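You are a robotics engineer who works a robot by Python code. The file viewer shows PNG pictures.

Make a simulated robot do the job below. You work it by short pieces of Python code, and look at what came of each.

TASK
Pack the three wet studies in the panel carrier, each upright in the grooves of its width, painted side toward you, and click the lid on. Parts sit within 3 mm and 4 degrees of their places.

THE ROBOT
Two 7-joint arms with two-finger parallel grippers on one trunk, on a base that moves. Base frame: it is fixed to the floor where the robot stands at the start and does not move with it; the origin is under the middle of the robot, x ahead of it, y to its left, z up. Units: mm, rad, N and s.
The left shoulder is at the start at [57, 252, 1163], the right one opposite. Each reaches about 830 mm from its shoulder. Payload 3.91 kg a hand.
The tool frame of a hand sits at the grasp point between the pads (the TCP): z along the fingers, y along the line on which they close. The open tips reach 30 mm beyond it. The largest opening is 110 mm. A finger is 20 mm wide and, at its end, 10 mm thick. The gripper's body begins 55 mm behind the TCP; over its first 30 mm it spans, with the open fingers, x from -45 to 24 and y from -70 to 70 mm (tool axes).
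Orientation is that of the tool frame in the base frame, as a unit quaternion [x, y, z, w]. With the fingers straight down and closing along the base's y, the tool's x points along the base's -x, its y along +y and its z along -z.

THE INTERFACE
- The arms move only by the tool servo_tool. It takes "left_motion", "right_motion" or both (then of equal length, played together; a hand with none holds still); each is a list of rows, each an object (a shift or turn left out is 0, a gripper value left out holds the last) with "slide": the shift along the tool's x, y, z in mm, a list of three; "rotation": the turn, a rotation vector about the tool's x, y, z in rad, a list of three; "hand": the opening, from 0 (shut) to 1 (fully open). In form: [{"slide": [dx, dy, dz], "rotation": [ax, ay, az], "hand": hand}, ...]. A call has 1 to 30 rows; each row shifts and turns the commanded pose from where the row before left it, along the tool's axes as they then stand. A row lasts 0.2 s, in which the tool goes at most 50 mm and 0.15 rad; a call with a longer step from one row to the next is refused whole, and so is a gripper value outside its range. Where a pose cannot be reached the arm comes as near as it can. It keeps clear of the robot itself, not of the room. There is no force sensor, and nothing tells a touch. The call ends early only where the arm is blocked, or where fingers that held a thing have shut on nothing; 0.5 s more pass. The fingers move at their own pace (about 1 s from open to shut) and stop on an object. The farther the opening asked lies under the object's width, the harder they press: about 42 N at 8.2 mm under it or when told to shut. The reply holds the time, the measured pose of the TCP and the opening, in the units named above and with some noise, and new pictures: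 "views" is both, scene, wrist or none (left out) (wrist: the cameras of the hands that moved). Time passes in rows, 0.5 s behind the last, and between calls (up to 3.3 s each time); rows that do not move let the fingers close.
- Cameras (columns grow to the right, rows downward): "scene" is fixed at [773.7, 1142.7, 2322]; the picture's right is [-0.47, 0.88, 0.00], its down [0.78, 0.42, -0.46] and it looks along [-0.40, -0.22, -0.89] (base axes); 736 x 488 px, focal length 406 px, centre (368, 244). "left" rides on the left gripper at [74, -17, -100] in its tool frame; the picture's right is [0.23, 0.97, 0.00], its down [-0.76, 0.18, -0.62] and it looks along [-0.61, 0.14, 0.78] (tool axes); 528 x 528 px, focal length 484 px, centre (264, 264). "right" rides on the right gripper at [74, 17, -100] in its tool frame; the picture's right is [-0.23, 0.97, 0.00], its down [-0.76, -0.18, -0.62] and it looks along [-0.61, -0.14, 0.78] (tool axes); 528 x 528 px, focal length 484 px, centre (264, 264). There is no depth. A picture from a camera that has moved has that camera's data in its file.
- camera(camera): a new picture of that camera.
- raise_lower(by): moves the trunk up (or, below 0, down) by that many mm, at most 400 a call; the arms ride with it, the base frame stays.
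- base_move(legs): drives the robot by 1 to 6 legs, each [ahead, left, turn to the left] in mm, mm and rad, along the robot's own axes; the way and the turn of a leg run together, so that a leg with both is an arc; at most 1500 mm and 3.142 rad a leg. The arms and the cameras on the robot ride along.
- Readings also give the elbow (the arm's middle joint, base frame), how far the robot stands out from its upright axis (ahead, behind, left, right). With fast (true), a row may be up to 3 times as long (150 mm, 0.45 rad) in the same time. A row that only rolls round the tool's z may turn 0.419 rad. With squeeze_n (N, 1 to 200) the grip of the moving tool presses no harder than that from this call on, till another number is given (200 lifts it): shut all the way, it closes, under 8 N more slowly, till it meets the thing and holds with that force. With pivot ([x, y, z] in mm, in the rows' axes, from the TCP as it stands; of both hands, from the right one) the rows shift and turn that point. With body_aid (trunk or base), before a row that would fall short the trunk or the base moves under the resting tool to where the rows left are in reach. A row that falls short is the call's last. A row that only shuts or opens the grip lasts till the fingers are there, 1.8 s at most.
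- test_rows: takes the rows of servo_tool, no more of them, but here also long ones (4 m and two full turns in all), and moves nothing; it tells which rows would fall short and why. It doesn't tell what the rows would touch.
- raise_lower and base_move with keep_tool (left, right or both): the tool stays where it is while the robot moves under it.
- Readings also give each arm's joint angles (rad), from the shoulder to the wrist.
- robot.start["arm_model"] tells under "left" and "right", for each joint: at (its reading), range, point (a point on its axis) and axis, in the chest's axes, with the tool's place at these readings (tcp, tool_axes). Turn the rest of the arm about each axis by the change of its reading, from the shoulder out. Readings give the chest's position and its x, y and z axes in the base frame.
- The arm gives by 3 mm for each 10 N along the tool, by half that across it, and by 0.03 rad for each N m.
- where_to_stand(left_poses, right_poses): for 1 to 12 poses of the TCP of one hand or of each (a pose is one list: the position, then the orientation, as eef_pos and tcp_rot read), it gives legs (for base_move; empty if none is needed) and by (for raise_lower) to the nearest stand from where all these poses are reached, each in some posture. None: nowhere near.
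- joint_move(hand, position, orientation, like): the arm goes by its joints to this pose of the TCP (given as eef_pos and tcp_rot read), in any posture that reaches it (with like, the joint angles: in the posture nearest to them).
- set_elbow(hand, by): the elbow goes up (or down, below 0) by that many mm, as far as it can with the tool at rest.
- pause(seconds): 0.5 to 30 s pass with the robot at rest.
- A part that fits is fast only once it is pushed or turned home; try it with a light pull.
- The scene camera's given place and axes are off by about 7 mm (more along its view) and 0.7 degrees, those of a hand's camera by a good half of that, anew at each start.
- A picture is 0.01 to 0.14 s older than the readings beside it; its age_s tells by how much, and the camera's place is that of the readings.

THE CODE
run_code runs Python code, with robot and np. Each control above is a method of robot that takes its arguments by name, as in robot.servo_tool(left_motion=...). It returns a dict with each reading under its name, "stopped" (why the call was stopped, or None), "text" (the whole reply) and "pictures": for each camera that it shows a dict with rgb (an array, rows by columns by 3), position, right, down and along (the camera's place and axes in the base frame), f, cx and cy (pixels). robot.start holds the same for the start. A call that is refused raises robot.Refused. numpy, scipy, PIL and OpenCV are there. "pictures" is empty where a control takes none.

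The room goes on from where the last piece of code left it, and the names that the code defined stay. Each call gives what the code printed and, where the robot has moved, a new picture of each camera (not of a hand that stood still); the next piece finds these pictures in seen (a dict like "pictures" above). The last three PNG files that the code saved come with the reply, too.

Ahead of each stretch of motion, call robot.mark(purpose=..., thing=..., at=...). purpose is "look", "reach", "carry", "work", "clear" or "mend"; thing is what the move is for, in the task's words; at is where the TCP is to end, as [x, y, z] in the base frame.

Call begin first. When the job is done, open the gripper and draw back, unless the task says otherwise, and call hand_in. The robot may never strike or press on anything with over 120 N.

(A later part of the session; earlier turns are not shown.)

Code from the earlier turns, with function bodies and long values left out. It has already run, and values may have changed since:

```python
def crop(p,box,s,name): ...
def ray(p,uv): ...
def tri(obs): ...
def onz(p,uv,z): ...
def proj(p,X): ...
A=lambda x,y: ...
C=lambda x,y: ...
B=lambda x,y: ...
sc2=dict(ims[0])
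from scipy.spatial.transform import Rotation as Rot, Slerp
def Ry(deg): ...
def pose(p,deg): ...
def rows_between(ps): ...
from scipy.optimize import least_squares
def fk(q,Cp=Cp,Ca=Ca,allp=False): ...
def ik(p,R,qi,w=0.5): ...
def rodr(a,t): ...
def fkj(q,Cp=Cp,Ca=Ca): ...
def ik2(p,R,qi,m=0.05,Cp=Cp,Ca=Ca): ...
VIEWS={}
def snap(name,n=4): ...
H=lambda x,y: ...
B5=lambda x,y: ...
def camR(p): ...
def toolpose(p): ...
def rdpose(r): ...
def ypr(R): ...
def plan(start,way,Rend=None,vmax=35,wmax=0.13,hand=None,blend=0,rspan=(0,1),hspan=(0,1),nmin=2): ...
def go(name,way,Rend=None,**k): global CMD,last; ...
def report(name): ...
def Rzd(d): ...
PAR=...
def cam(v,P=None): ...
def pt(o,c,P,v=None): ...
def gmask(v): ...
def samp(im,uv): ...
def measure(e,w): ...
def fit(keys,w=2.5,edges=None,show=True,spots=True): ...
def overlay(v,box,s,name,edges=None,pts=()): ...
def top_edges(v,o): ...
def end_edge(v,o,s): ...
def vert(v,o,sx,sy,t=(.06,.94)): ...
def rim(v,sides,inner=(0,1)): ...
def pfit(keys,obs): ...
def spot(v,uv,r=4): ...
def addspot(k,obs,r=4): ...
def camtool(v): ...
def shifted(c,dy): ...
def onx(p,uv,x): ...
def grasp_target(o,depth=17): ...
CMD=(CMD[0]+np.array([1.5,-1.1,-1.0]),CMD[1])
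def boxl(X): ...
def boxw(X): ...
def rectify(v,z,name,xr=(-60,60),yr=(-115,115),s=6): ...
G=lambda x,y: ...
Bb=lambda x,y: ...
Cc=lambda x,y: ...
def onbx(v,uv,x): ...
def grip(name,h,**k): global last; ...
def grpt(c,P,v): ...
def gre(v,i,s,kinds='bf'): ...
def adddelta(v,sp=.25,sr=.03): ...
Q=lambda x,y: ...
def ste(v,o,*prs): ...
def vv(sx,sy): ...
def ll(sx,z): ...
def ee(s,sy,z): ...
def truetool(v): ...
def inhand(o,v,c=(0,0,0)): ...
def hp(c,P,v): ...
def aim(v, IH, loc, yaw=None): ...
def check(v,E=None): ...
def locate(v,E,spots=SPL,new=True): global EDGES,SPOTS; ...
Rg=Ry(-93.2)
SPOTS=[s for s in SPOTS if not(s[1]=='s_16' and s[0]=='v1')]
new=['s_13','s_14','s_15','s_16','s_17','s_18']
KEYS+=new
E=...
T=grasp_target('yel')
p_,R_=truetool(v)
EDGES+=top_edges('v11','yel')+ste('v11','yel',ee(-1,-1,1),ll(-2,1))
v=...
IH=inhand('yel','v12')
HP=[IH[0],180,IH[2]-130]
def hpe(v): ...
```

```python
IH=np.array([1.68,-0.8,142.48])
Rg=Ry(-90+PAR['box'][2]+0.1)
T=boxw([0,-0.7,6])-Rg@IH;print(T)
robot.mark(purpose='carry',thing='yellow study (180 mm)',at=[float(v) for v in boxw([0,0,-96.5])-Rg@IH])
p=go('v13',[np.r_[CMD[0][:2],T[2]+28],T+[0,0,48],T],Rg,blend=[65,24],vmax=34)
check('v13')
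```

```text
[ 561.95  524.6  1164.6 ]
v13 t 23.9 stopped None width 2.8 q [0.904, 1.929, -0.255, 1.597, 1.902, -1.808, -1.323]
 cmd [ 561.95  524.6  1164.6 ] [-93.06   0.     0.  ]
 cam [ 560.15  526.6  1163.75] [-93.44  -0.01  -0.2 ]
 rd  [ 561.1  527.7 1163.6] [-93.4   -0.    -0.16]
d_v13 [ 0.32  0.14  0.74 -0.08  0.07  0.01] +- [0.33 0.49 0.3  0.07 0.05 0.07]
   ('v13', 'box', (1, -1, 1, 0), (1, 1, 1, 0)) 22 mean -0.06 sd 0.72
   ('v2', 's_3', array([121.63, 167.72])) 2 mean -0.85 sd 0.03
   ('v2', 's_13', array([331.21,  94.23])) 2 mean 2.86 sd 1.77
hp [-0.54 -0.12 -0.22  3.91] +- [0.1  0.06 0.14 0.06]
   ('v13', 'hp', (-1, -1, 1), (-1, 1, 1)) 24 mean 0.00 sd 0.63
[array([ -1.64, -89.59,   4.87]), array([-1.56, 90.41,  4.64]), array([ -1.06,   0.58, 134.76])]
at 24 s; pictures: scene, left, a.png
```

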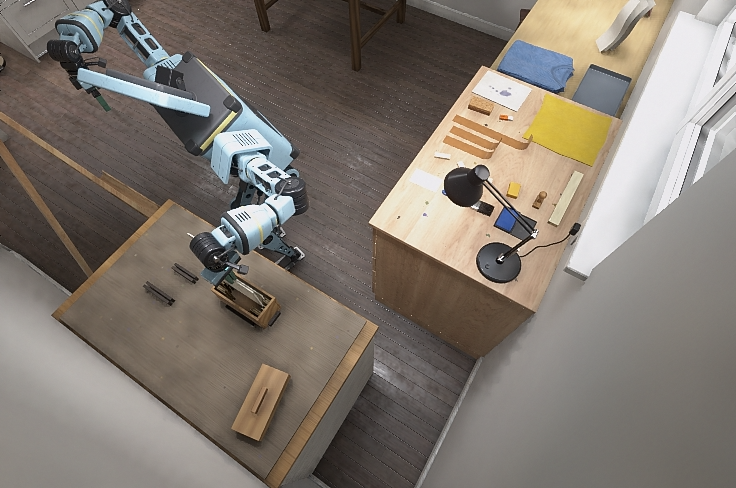

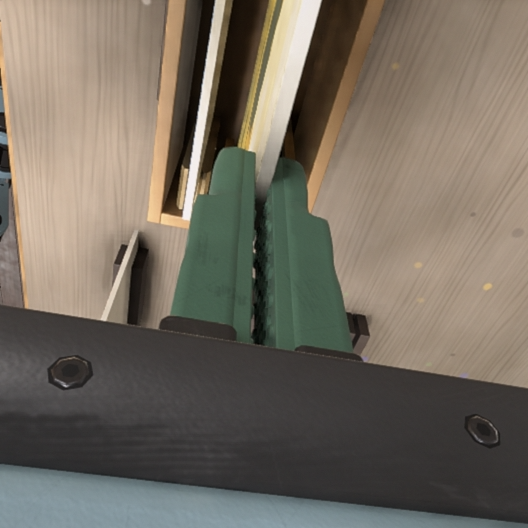

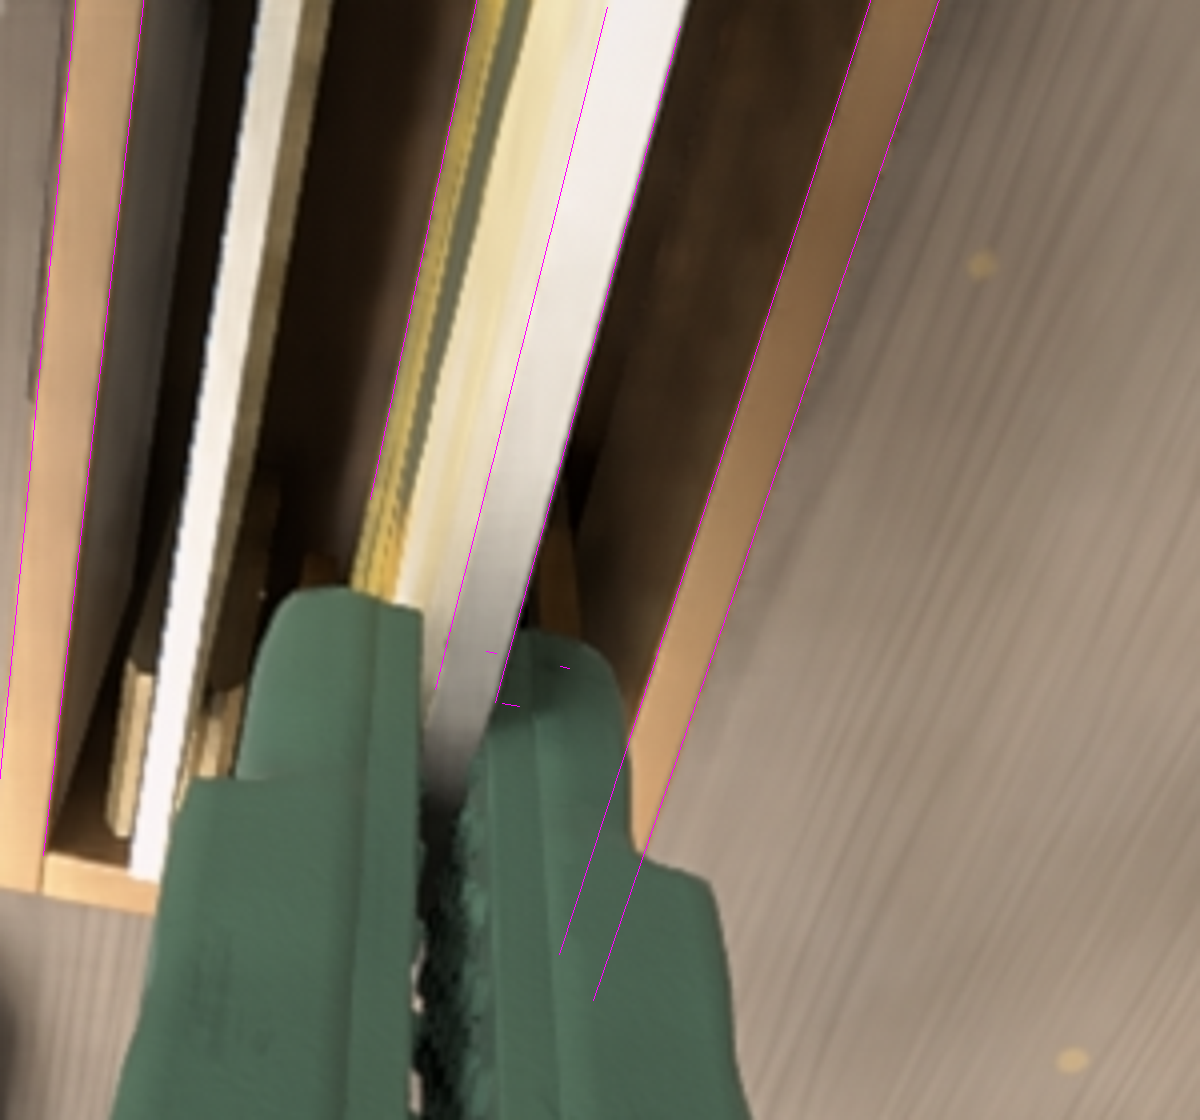

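```python
SPOTS=[s for s in SPOTS if not(s[0]=='v2' and s[1] in('s_13','s_3'))]
EDGES=[e for e in EDGES if not(e[0]=='v13' and e[1]=='gr')]
E=rim('v13','nf')+[('v13','box',(-1,-1,1,0),(1,-1,1,0),(.03,.25)),('v13','box',(-1,-1,1,1),(1,-1,1,1),(.03,.14)),('v13','gr',(-1,-1,'f',-4.8),(-1,-1,'f',-6.2))]
EDGES+=E[4:]
fit(['d_v13'],2,E)
cs=np.array([boxl(pt('hp',c,PAR,'v13')) for c in [(0,-1,0),(0,1,0),(0,0,1)]]);print(cs)
print('blue end',boxl(onz(cam('v13'),(150+146/4,878/4),PAR['box'][3]+33.5)))
m=cs[:2].mean(0)
if abs(m[1])<1.5:
    T=CMD[0]+Rzd(PAR['box'][2])@np.array([-0.75*m[0],-m[1],-30])
    p=go('v14',[np.r_[T[:2],CMD[0][2]-8],T],None,vmax=10)
    check('v14',rim('v14','nf')+[('v14','box',(-1,-1,1,0),(1,-1,1,0),(.03,.2))])
```

```text
d_v13 [ 0.51  0.35  0.62 -0.08  0.04 -0.05] +- [0.33 0.38 0.29 0.07 0.05 0.06]
   ('v13', 'box', (1, -1, 1, 0), (1, 1, 1, 0)) 22 mean 0.01 sd 0.70
[[ -1.59 -89.69   5.12]
 [ -1.62  90.31   4.85]
 [ -0.93   0.51 134.98]]
blue end [-23.14 -75.22  33.5 ]
v14 t 25.6 stopped None width 2.8 q [0.916, 1.957, -0.374, 1.644, 1.922, -1.695, -1.325]
 cmd [ 563.14  524.22 1134.6 ] [-93.06   0.     0.  ]
 cam [ 563.62  525.42 1134.99] [-93.27   0.04  -0.22]
 rd  [ 563.5  525.5 1132.8] [-93.4   -0.    -0.16]
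d_v14 [-1.34 -0.4   1.45 -0.09  0.06  0.07] +- [0.33 0.44 0.3  0.08 0.06 0.06]
hp [-0.49 -0.08 -0.28  3.9 ] +- [0.1  0.06 0.14 0.06]
[array([  0.67, -90.87, -24.84]), array([  0.23,  89.13, -24.93]), array([  0.89,  -0.8 , 105.11])]
at 26 s; pictures: scene, left, a.png
```

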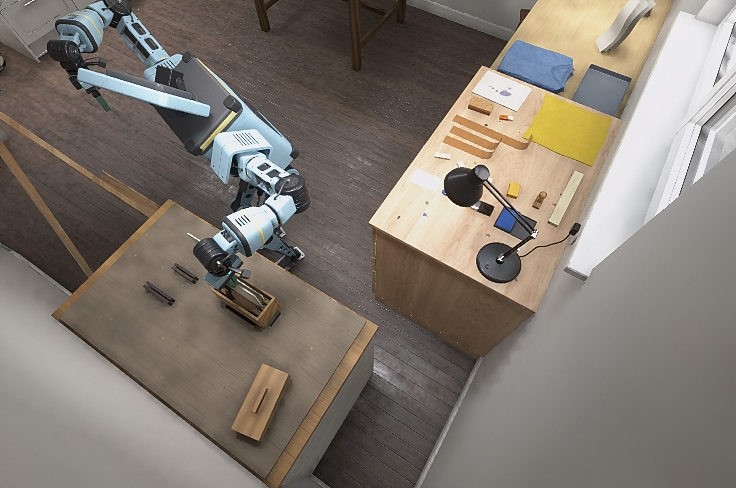

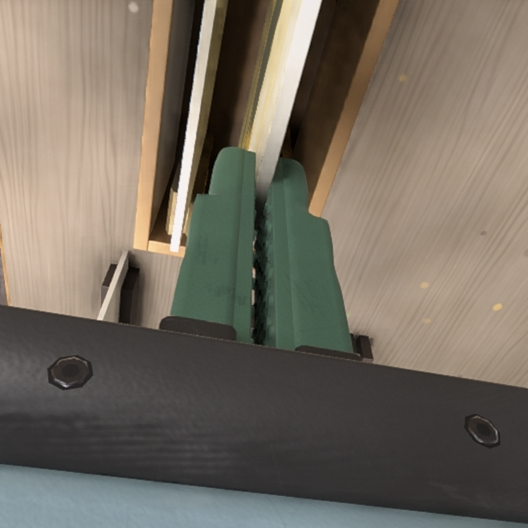

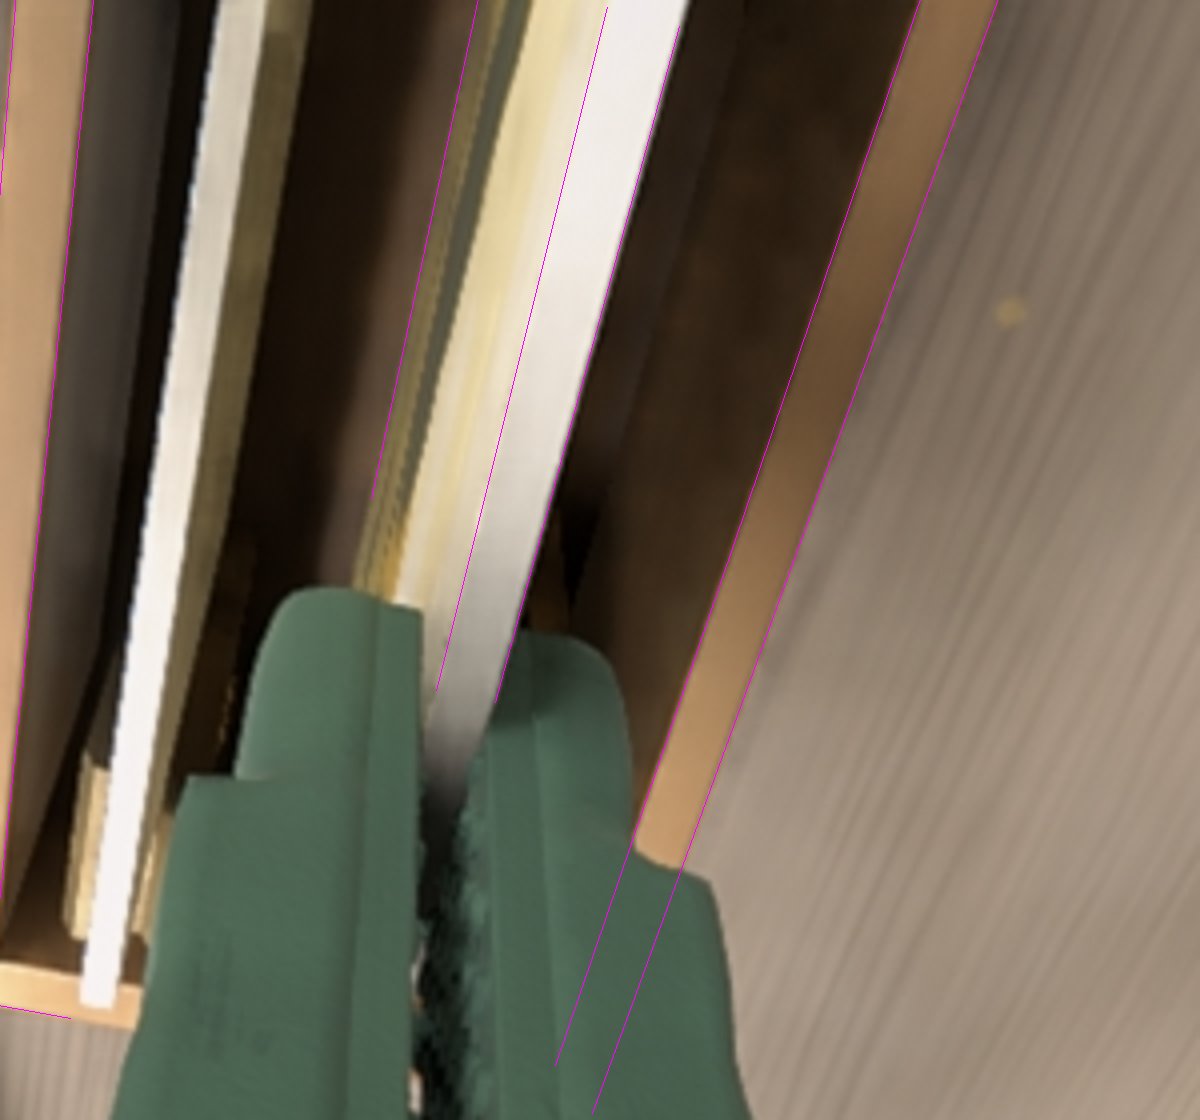

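```python
T=CMD[0]+Rzd(PAR['box'][2])@np.array([-0.3,0.4,-71.4])
p=go('v15',[T],None,vmax=16)
check('v15',rim('v15','nf'))
```

```text
v15 t 27.3 stopped None width 2.8 q [0.988, 1.936, -0.613, 1.728, 1.873, -1.513, -1.312]
 cmd [ 562.86  524.64 1063.2 ] [-93.06   0.     0.  ]
 cam [ 563.18  526.72 1061.97] [-93.46  -0.12  -0.27]
 rd  [ 561.8  526.3 1062.4] [-93.32  -0.17  -0.32]
d_v15 [-0.73  0.42  0.04 -0.01  0.14 -0.01] +- [0.21 0.31 0.18 0.07 0.05 0.05]
hp [-0.66 -0.11 -0.13  4.02] +- [0.09 0.05 0.13 0.06]
[array([  0.16, -89.24, -96.24]), array([  0.38,  90.76, -96.55]), array([ 0.89,  0.99, 33.61])]
at 27 s; pictures: scene, left, a.png
```

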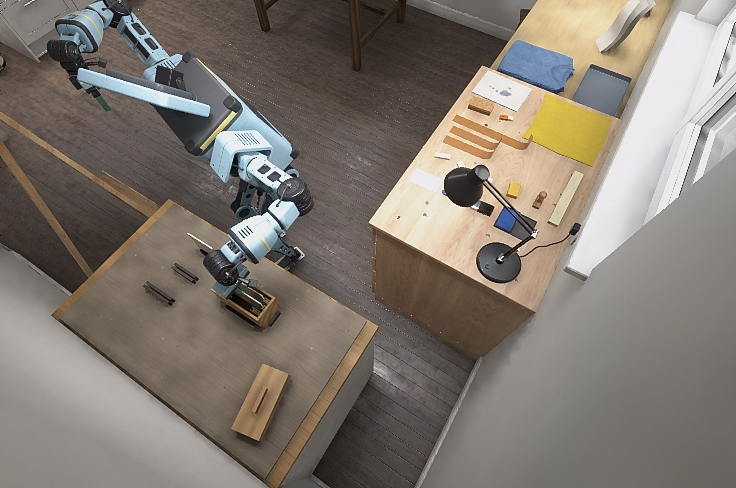

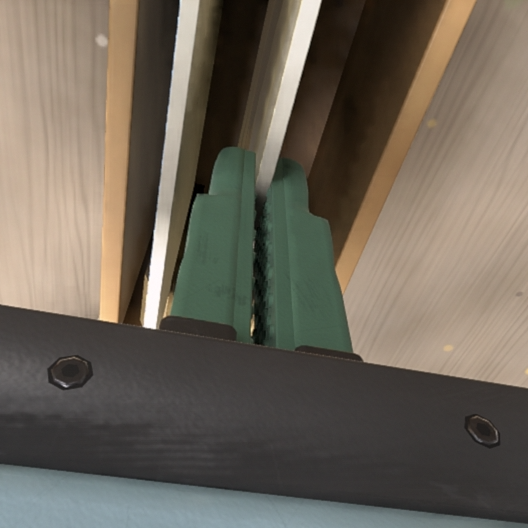

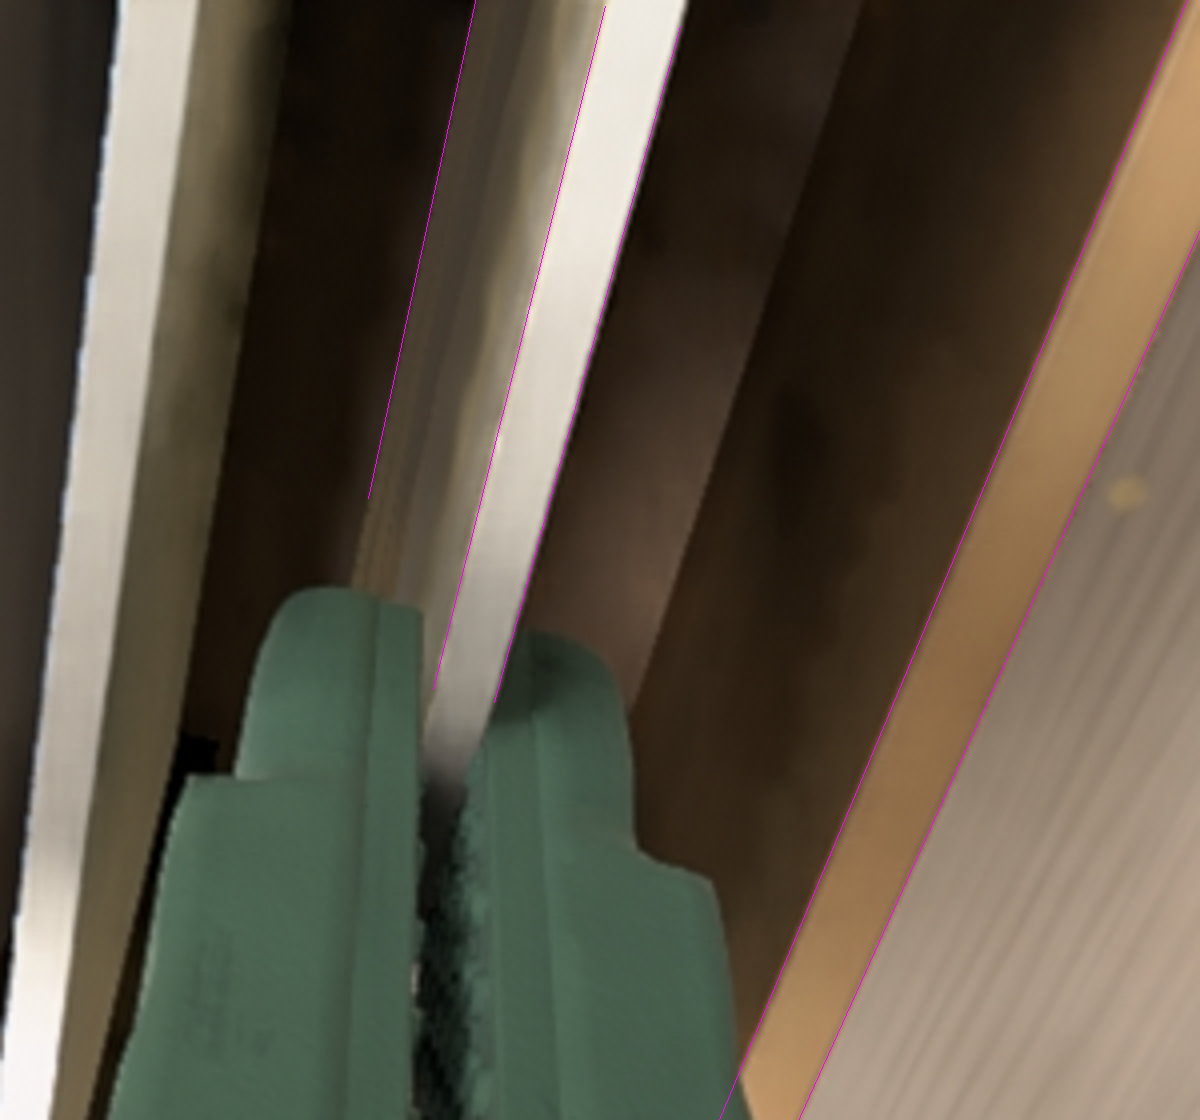

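```python
robot.mark(purpose='clear',thing='yellow study (180 mm)',at=[float(v) for v in CMD[0]])
p=grip('v16',0.12)
EDGES+=vert('v13','red',-1,1,(.3,.95))+ste('v13','red',ee(-1,1,0),ee(1,1,0))+ste('v14','red',ee(-1,1,0),ee(1,1,0))+ste('v6','red',ee(-1,1,0),ee(1,1,0))
T=grasp_target('red',17.5);print(T,PAR['red'])
robot.mark(purpose='reach',thing='red study (120 mm)',at=[float(v) for v in T])
p=go('v17',[CMD[0]+[0,0,66],T+[0,0,74],T],Ry(-93.1),blend=[33,37],vmax=34,hand=0.27,hspan=(.3,1))
crop(VIEWS['v16'],(0,0,528,400),2,'a.png')
overlay('v17',(0,0,528,400),2,'b.png',edges=top_edges('v17','red'))
```

```text
v16 t 27.9 stopped None width 13.1 q [0.988, 1.936, -0.613, 1.728, 1.871, -1.515, -1.312]
 cmd [ 562.86  524.64 1063.2 ] [-93.06   0.     0.  ]
 cam [ 563.25  526.66 1062.25] [-93.46  -0.09  -0.23]
 rd  [ 561.8  526.3 1062.7] [-93.32  -0.09  -0.24]
[ 478.17  279.6  1051.74] [ 477.65  281.13   -3.28   -0.01  119.68 1040.74  911.33    4.08]
v17 t 31.0 stopped None width 29.6 q [0.319, 2.077, 0.166, 2.33, 1.981, -1.267, -0.492]
 cmd [ 478.17  279.6  1051.74] [-93.1   0.    0. ]
 cam [ 477.83  281.3  1054.88] [-93.32  -0.02  -0.18]
 rd  [ 476.   282.9 1054.5] [-93.24  -0.    -0.16]
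at 31 s; pictures: scene, left, a.png, b.png
```

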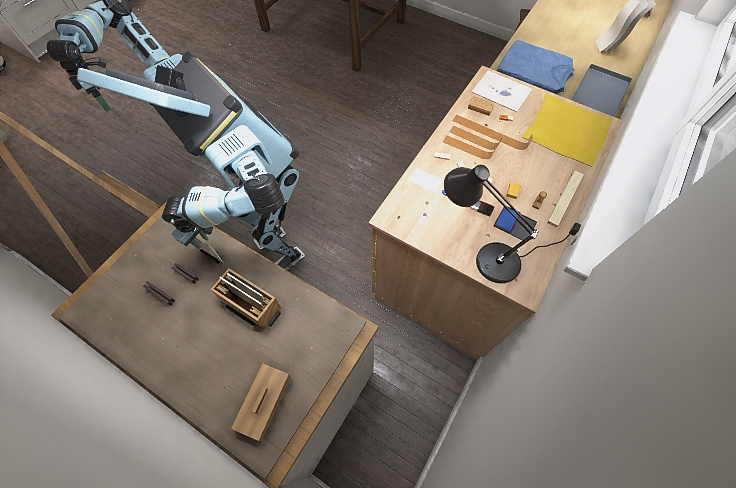

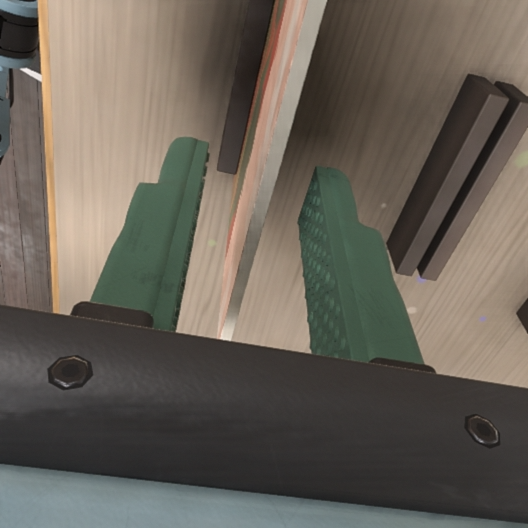

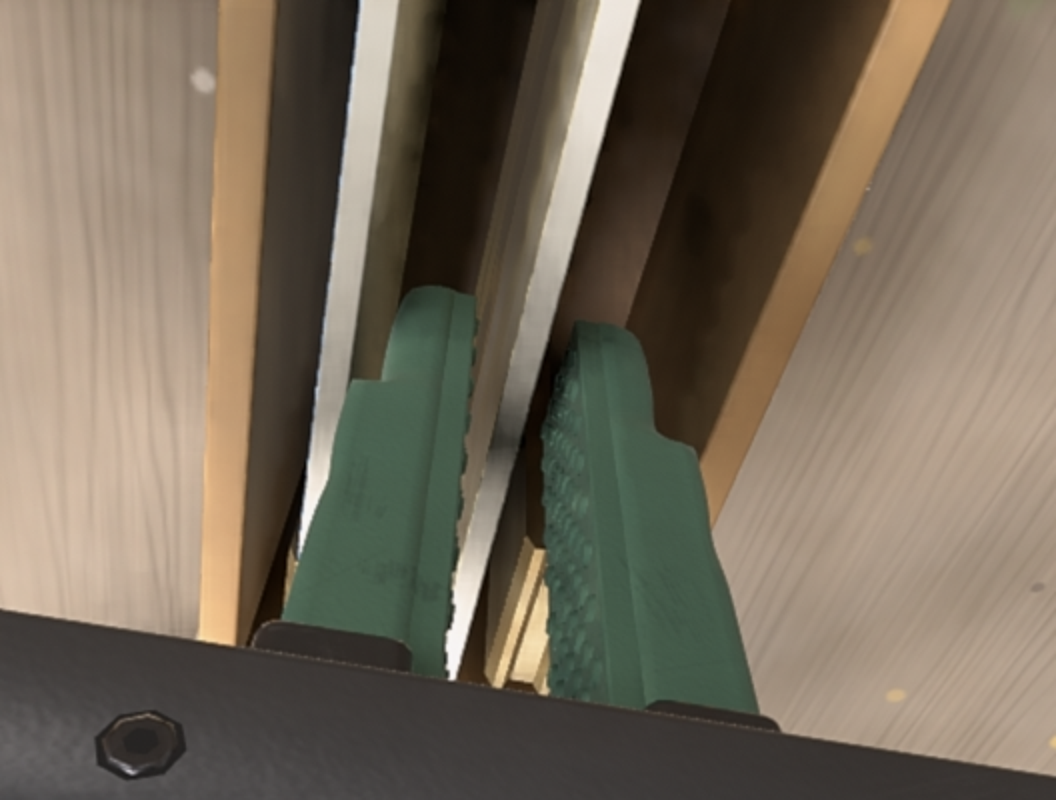

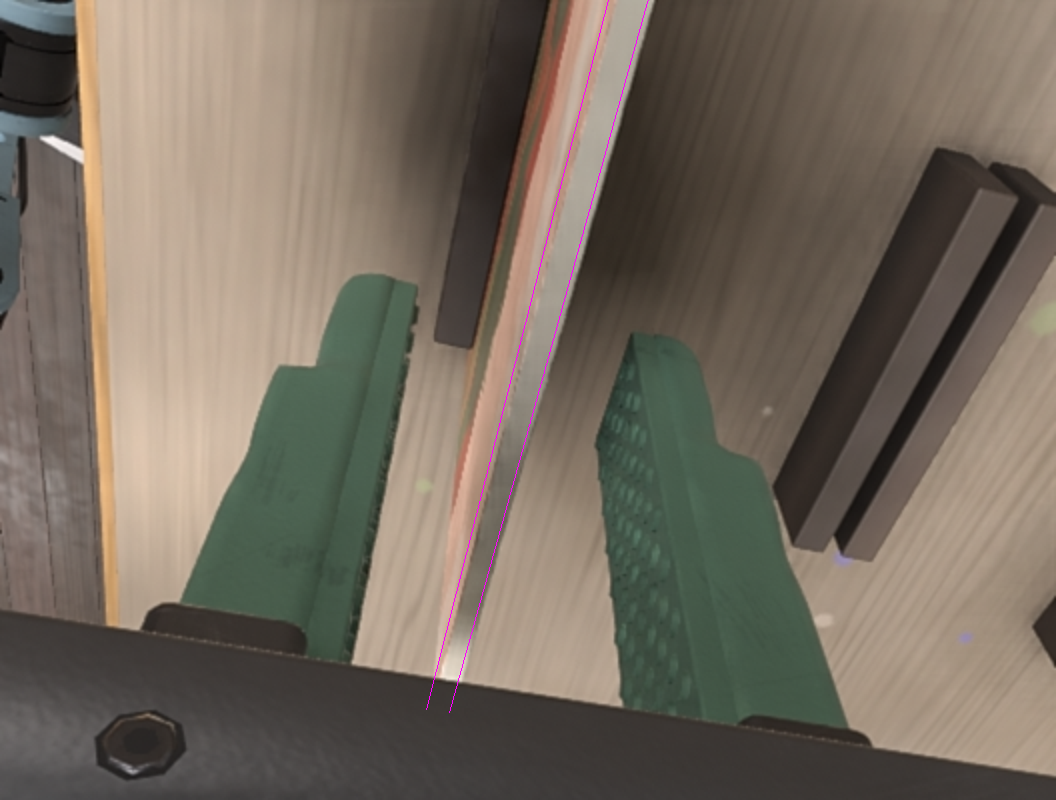

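```python
def addred(v):
    global EDGES
    adddelta(v,.9,.08)
    addspot('s_1',[(v,H(767,411))],4)
    if v=='v17': addspot('s_3',[(v,H(424,486))],5)
    fit(['d_'+v],1,[],show=False)
    E=ste(v,'blue',ee(-1,1,0),ll(-2,0),ee(-1,-1,1),ll(2,1),vv(2,1))
    if v=='v17': E+=top_edges(v,'red')+ste(v,'red',ee(-1,-1,1),ll(-2,1))+vert(v,'red',-1,-1,(.1,.95))
    EDGES+=E;fit(['d_'+v],3,E,show=False)
addred('v17');fit(KEYS,1.8,show=False)
top=inhand('red','v17',(0,0,1));print(top,inhand('red','v17'),PAR['red'],PAR['st_red'],PAR['d_v17'])
if abs(top[1]+.6)<1.6 and top[2]<16:
    p=grip('v18',0.0);addred('v18');print(inhand('red','v18'))
    IH=(inhand('red','v18')+inhand('red','v17'))/2;HP=[IH[0],120,IH[2]-130]
    fit(['hp'],2.5,hpe('v18'),spots=False)
```

```text
[-0.41  0.73 13.48] [ -0.42   0.8  143.15] [ 478.05  281.09   -3.18    0.1   119.62 1040.92  911.25    3.96] [477.56 281.39  41.66] [-0.57 -0.5   0.18  0.02  0.08 -0.01]
v18 t 31.7 stopped None width 3.1 q [0.319, 2.077, 0.164, 2.33, 1.979, -1.265, -0.49]
 cmd [ 478.17  279.6  1051.74] [-93.1   0.    0. ]
 cam [ 478.11  281.36 1054.73] [-93.31  -0.04  -0.08]
 rd  [ 476.3  282.9 1054.4] [-93.24   0.     0.  ]
[ -0.53   0.38 143.29]
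hp [-0.52  0.39  0.09  3.9 ] +- [0.12 0.1  0.17 0.07]
at 32 s; pictures: scene, left
```

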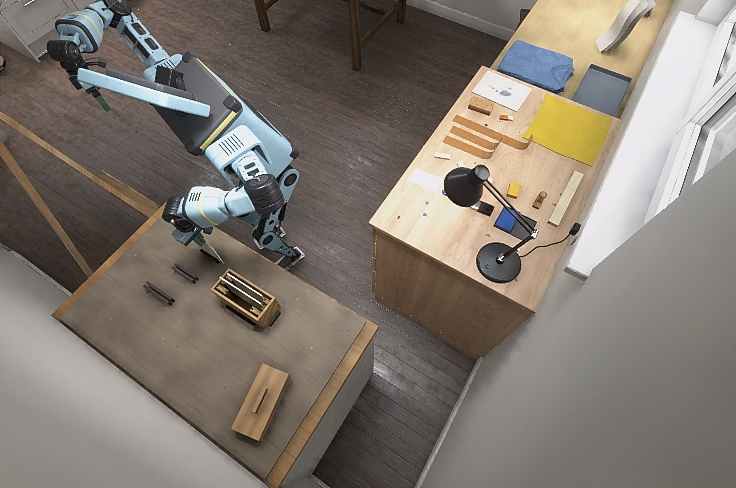

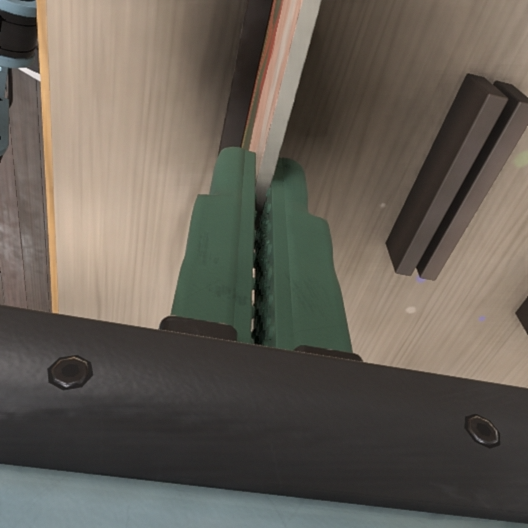

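```python
IH=np.array([IH[0],-0.8,IH[2]])
Rg=Ry(-90+PAR['box'][2]+0.1)
T=boxw([24.2+0.7,-0.9,6])-Rg@IH;print(T)
robot.mark(purpose='carry',thing='red study (120 mm)',at=[float(v) for v in boxw([24.2,0,-96.5])-Rg@IH])
p=go('v19',[np.r_[CMD[0][:2],T[2]+48],T+[0,0,54],T],Rg,blend=[75,22],vmax=34)
if p: check('v19',rim('v19','nf')+[('v19','box',(-1,-1,1,0),(1,-1,1,0),(.03,.2))])
```

```text
[ 587.26  525.25 1165.12]
v19 t 35.3 stopped None width 3.1 q [0.661, 2.03, -0.175, 1.496, 2.011, -1.684, -1.401]
 cmd [ 587.26  525.25 1165.12] [-93.06   0.     0.  ]
 cam [ 587.47  526.48 1164.68] [-93.23   0.08  -0.05]
 rd  [ 586.9  527.1 1163.6] [-93.24   0.08  -0.08]
d_v19 [ 4.22  0.33 -3.59  0.07 -0.74 -0.04] +- [0.5  0.51 0.38 0.08 0.08 0.07]
   ('v19', 'box', (1, -1, 1, 1), (1, 1, 1, 1)) 3 mean -1.53 sd 0.24
   ('v8', 's_7', array([475.02, 129.59])) 2 mean -0.54 sd 0.27
   ('v19', 's_6', array([442.92, 210.87])) 2 mean -0.33 sd 0.59
   ('v19', 's_7', array([358.79,  61.05])) 2 mean -0.21 sd 1.71
hp [-0.41 -0.1  -0.07  3.92] +- [0.1  0.06 0.14 0.06]
[array([ 25.22, -56.98,   8.54]), array([26.09, 63.02,  8.55]), array([ 27.38,   3.  , 138.53])]
at 35 s; pictures: scene, left, a.png
```

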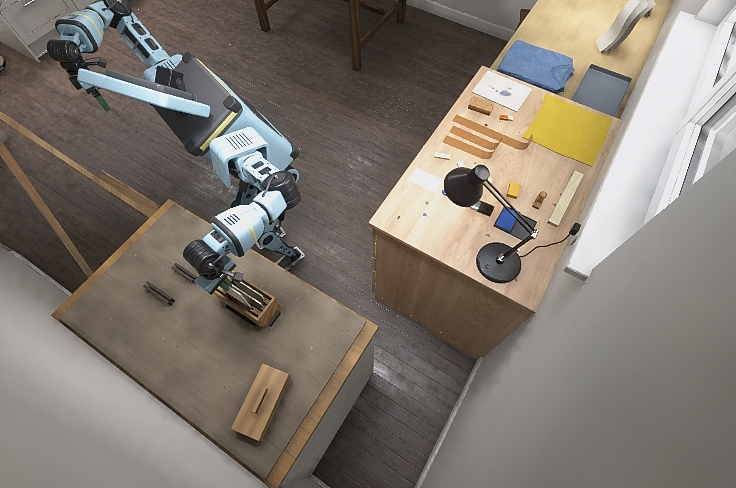

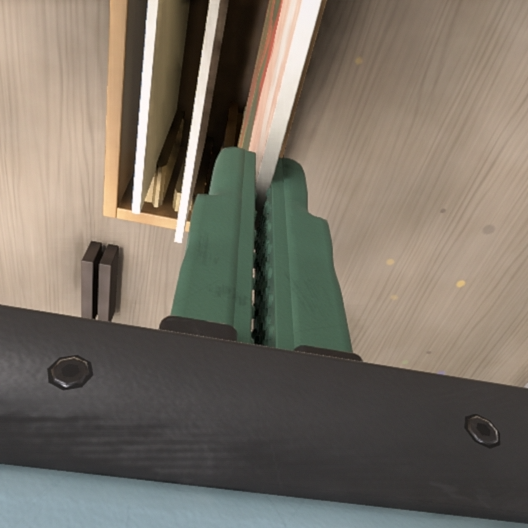

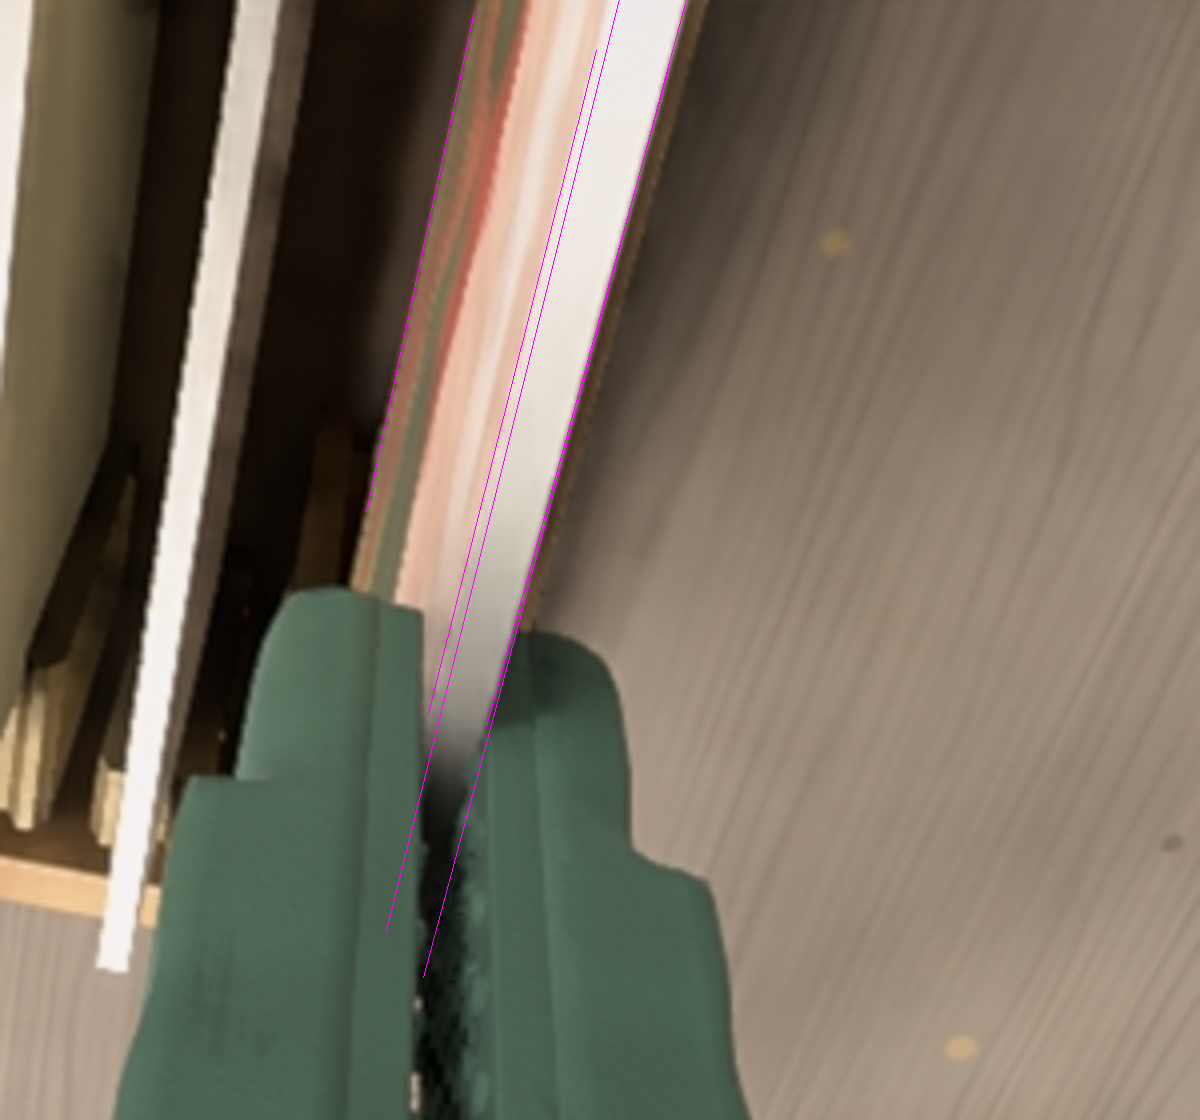

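```python
EDGES=[e for e in EDGES if e[0]!='v19']
def E3(v): return rim(v,'n')+[(v,'box',(-1,-1,1,0),(1,-1,1,0),(.03,.45))]+ste(v,'red',ee(-1,1,0),ee(1,1,0))
E=E3('v19');EDGES+=E;locate('v19',E,new=False)
fit(['hp'],2.5,hpe('v19'),spots=False)
cs=np.array([boxl(pt('hp',c,PAR,'v19')) for c in [(0,-1,0),(0,1,0),(0,0,1)]]);print(cs)
print('yellow end',boxl(onz(cam('v19'),(150+113/4,971/4),PAR['box'][3]+33.5)))
overlay('v19',(60,0,360,300),4,'a.png')
```

```text
d_v19 [-0.47 -0.52  0.33 -0.01 -0.09  0.05] +- [0.39 0.32 0.35 0.05 0.06 0.03]
   ('v8', 's_7', array([475.02, 129.59])) 2 mean -0.54 sd 0.27
hp [-0.42 -0.1  -0.06  3.92] +- [0.1  0.06 0.15 0.06]
[[ 24.19 -59.46   4.93]
 [ 24.41  60.54   5.06]
 [ 24.73   0.4  134.99]]
yellow end [  0.4  -89.37  33.5 ]
at 35 s; pictures: a.png
```

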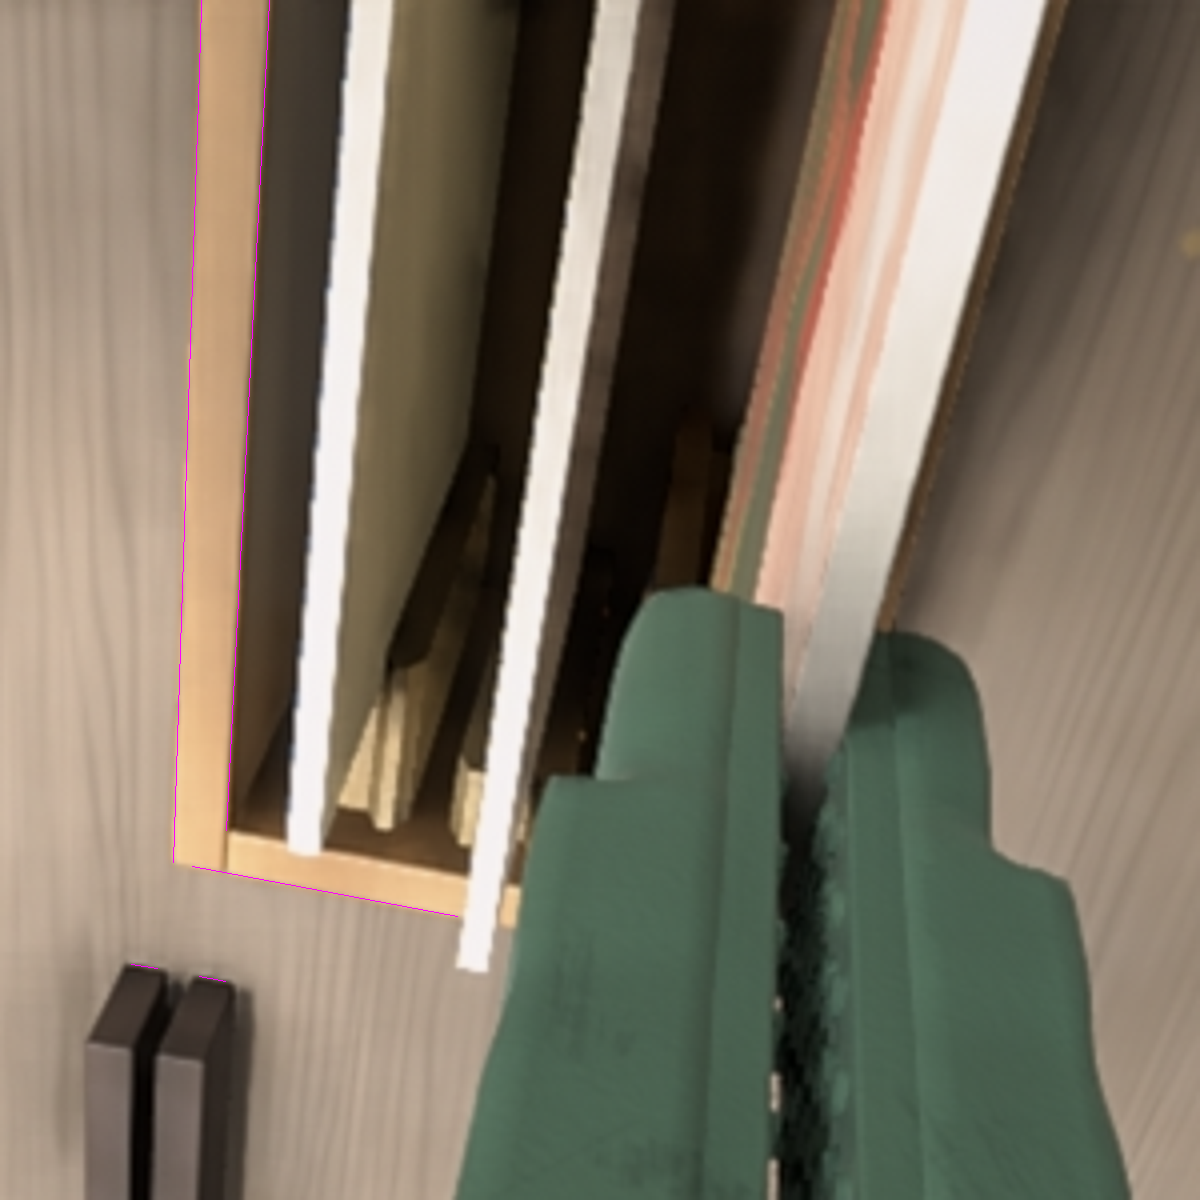

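```python
T=CMD[0]+Rzd(PAR['box'][2])@np.array([-0.2,-0.4,-27])
p=go('v20',[T],None,vmax=12)
h0=PAR['hp'].copy();check('v20',E3('v20'))
cs=np.array([boxl(pt('hp',c,PAR,'v20')) for c in [(0,-1,0),(0,1,0),(0,0,1)]]);m=cs[:2].mean(0)
if abs(PAR['hp'][0]-h0[0])<.3 and abs(PAR['hp'][2]-h0[2])<.4 and m[2]<-19.5:
    T=CMD[0]+Rzd(PAR['box'][2])@np.array([.6*(24.3-m[0]),-.6*m[1]-.4,-96.3-m[2]])
    p=go('v21',[T],None,vmax=16)
    check('v21',rim('v21','n')+rim('v21','f',(0,)))
```

```text
v20 t 36.3 stopped None width 3.1 q [0.709, 1.991, -0.244, 1.546, 1.972, -1.642, -1.377]
 cmd [ 587.04  524.86 1138.12] [-93.06   0.     0.  ]
 cam [ 586.14  526.88 1137.75] [-93.26   0.02  -0.05]
 rd  [ 585.2  527.2 1137.2] [-93.24  -0.    -0.16]
d_v20 [ 0.27 -0.03  0.7  -0.01 -0.07  0.02] +- [0.36 0.29 0.31 0.04 0.06 0.03]
   ('v8', 's_7', array([475.02, 129.59])) 2 mean -0.54 sd 0.27
hp [-0.39 -0.11 -0.1   3.91] +- [0.1  0.06 0.14 0.06]
[array([ 23.78, -59.69, -21.93]), array([ 23.88,  60.31, -21.92]), array([ 24.3 ,   0.29, 108.07])]
v21 t 38.0 stopped None width 3.1 q [0.792, 1.922, -0.449, 1.639, 1.892, -1.496, -1.339]
 cmd [ 587.29  524.26 1063.75] [-93.06   0.     0.  ]
 cam [ 587.66  526.63 1062.25] [-93.27   0.06   0.08]
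 rd  [ 586.2  527.9 1062.9] [-93.24   0.08  -0.08]
d_v21 [-0.95 -0.51  0.18 -0.09 -0.1   0.01] +- [0.23 0.37 0.17 0.08 0.05 0.05]
   ('v8', 's_7', array([475.02, 129.59])) 2 mean -0.54 sd 0.27
hp [-0.4  -0.12 -0.11  4.02] +- [0.09 0.05 0.13 0.06]
[array([ 24.2 , -59.77, -97.15]), array([ 24.33,  60.24, -97.26]), array([24.46,  0.35, 32.8 ])]
at 38 s; pictures: scene, left, a.png
```

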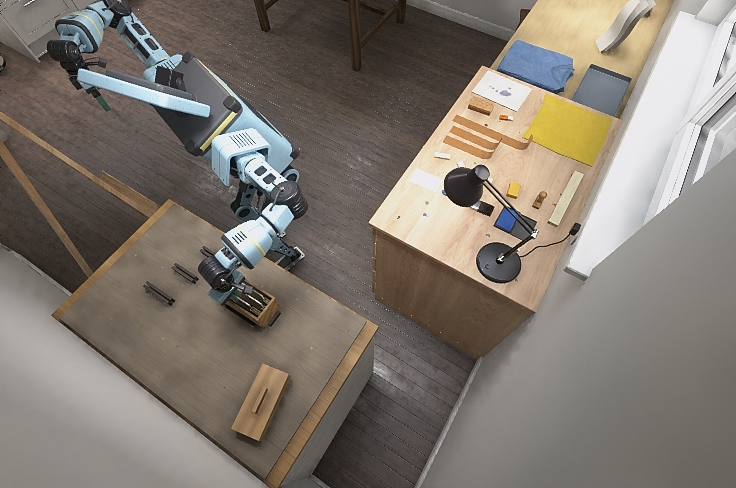

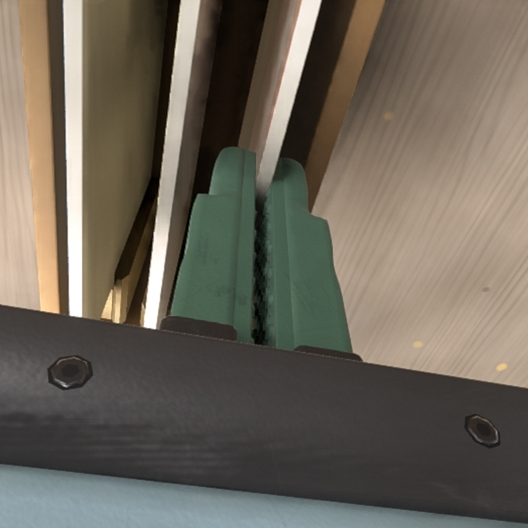

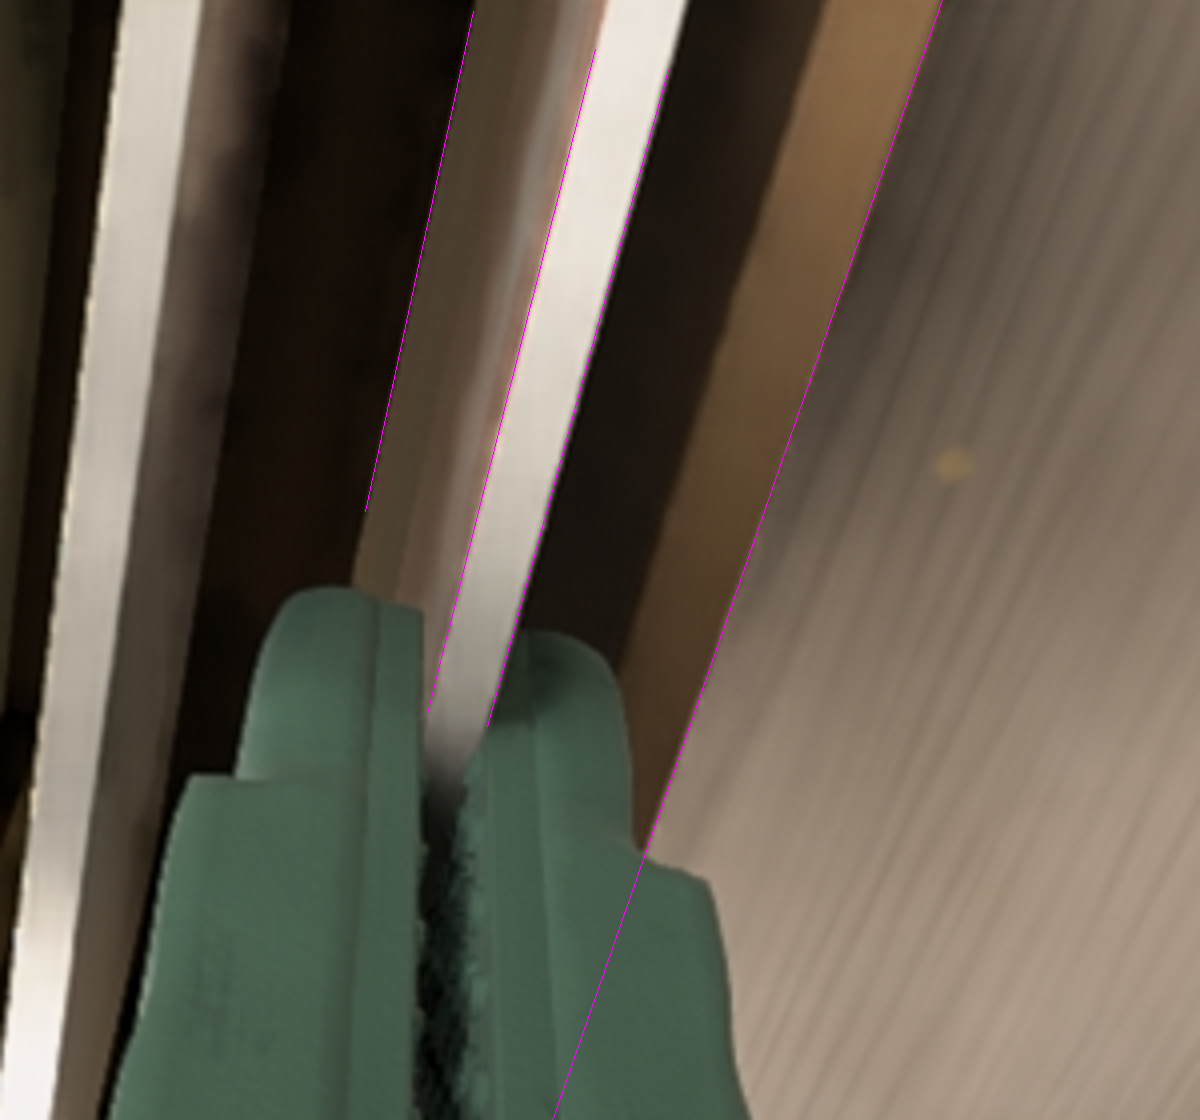

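```python
A9=lambda x,y:(115+x/9,220+y/9);C9=lambda x,y:(215+x/9,350+y/9)
VIEWS['sc']=sc2
ob=[(pt('box',(-1,-1,1,0),PAR),A(516,272)),(pt('box',(-1,1,1,0),PAR),A(700,393)),(pt('box',(1,1,1,0),PAR),A(633,483)),(pt('box',(1,-1,1,0),PAR),A(444,356)),
(pt('red',(0,-1,1),PAR),A9(650,118)),(pt('red',(0,1,1),PAR),A9(880,260)),(pt('blue',(0,-1,1),PAR),A9(372,272)),(pt('blue',(0,1,1),PAR),A9(655,457)),(pt('yel',(0,-1,1),PAR),A9(91,438)),(pt('yel',(0,1,1),PAR),A9(427,671))]
for k,uv in [('s_4',A(252,554)),('s_2',A(321,488)),('s_9',A(114,518))]: ob.append((np.r_[PAR[k],PAR['tz']],uv))
ob+=[(onz(cam('v0'),B(893,246),PAR['tz'][0]),A(789,397)),(onz(cam('v0'),B(975,167),PAR['tz'][0]),A(834,365))]
def scam(x):
    R=camR(sc2)@Rot.from_rotvec(x[3:]).as_matrix();d=dict(sc2);d.update(position=sc2['position']+x[:3],right=R[:,0],down=R[:,1],along=R[:,2]);return d
rr=least_squares(lambda x:np.r_[np.concatenate([(proj(scam(x),X)-uv)/.3 for X,uv in ob]),x[:3]/10,x[3:]/.012],np.zeros(6));print(rr.x,rr.fun*.3)
SC=scam(rr.x)
for z in (950,960):
    P=np.array([onz(SC,C9(*u),z) for u in [(427,121),(665,213),(394,820),(144,706)]]);print(z,P.mean(0),[np.linalg.norm(P[i]-P[i-1]).round(1) for i in range(4)],np.degrees(np.arctan2(*(P[3]+P[2]-P[0]-P[1])[1::-1])))
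print('bottom',onz(SC,C9(683,235),911.5),onz(SC,C9(665,213),955))
qn=np.array(last['left_joint angles'])
W=[((725,745,1120),8),((807,757,985),8),((807,757,1100),8),((561,527,1170),-93),((561,527,1080),-93)]
res=[]
for bx in (80,110,140):
  for by in (220,260,300,340):
    for th in (-0.1,-0.2,-0.3,-0.375,-0.45):
        Rz=Rot.from_euler('z',-th).as_matrix()
        o=[ik2(Rz@(np.array(w[0])-(bx,by,0)),Rz@Ry(w[1]),qn,0.2) for w in W]
        res.append((round(max(e for q,e in o)),bx,by,th,np.round([e for q,e in o]),min(q[3] for q,e in o).round(2)))
print(last['robot x, y, heading'])
b0=np.array(last['robot x, y, heading'])
for r in sorted(res,key=lambda r:(r[0],-r[5]))[:12]:
    _,bx,by,th=r[:4];Rz=Rot.from_euler('z',b0[2]-th).as_matrix()
    ps=[CMD,(CMD[0]+[0,0,70],CMD[1])]+[(Rz@(np.array(w[0])-(bx,by,0))+[b0[0],b0[1],0],Rz@Ry(w[1])) for w in W]
    print(r,Rz.T@(CMD[0]-[b0[0],b0[1],0])+(bx,by,0),robot.test_rows(left_motion=rows_between(ps))['text'][:120])
```

```text
[11.88  0.01  6.54  0.   -0.01 -0.01] [-0.09  0.13  0.74 -0.33 -0.36  0.28 -0.53  0.58  0.55  0.06 -0.22 -0.13
  0.15  0.06 -0.06  0.1  -0.12  0.05 -0.03  0.16 -0.06 -0.16 -0.03 -0.1
  0.   -0.24  0.15 -0.22 -0.08 -0.27  0.36  0.    0.2   0.12 -0.15 -0.23]
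950 [814.03 765.73 950.  ] [np.float64(210.2), np.float64(96.6), np.float64(212.7), np.float64(97.1)] 8.477927860086323
960 [813.82 768.47 960.  ] [np.float64(208.7), np.float64(95.9), np.float64(211.1), np.float64(96.4)] 8.477927860086277
bottom [702.89 798.59 911.5 ] [702.17 799.09 955.  ]
[35.6, 72.7, -0.375]
(0, 140, 340, -0.3, array([0., 0., 0., 0., 0.]), np.float64(1.04)) [ 656.31  831.63 1063.75] every row is in reach
(0, 110, 340, -0.375, array([0., 0., 0., 0., 0.]), np.float64(0.91)) [ 661.69  791.56 1063.75] every row is in reach
(0, 140, 340, -0.2, array([0., 0., 0., 0., 0.]), np.float64(0.89)) [ 604.65  880.72 1063.75] every row is in reach
(0, 110, 340, -0.3, array([0., 0., 0., 0., 0.]), np.float64(0.8)) [ 626.31  831.63 1063.75] every row is in reach
(0, 110, 300, -0.375, array([0., 0., 0., 0., 0.]), np.float64(0.76)) [ 661.69  751.56 1063.75] every row is in reach
(0, 140, 260, -0.3, array([0., 0., 0., 0., 0.]), np.float64(0.76)) [ 656.31  751.63 1063.75] every row is in reach
(0, 140, 300, -0.2, array([0., 0., 0., 0., 0.]), np.float64(0.76)) [ 604.65  840.72 1063.75] every row is in reach
(0, 80, 340, -0.45, array([0., 0., 0., 0., 0.]), np.float64(0.74)) [ 663.98  748.95 1063.75] every row is in reach
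(0, 110, 260, -0.45, array([0., 0., 0., 0., 0.]), np.float64(0.66)) [ 693.98  668.95 1063.75] every row is in reach
(0, 110, 300, -0.3, array([0., 0., 0., 0., 0.]), np.float64(0.63)) [ 626.31  791.63 1063.75] every row is in reach
(0, 80, 340, -0.375, array([0., 0., 0., 0., 0.]), np.float64(0.6)) [ 631.69  791.56 1063.75] every row is in reach
(0, 140, 260, -0.2, array([0., 0., 0., 0., 0.]), np.float64(0.56)) [ 604.65  800.72 1063.75] every row is in reach
at 38 s; pictures: scene
```

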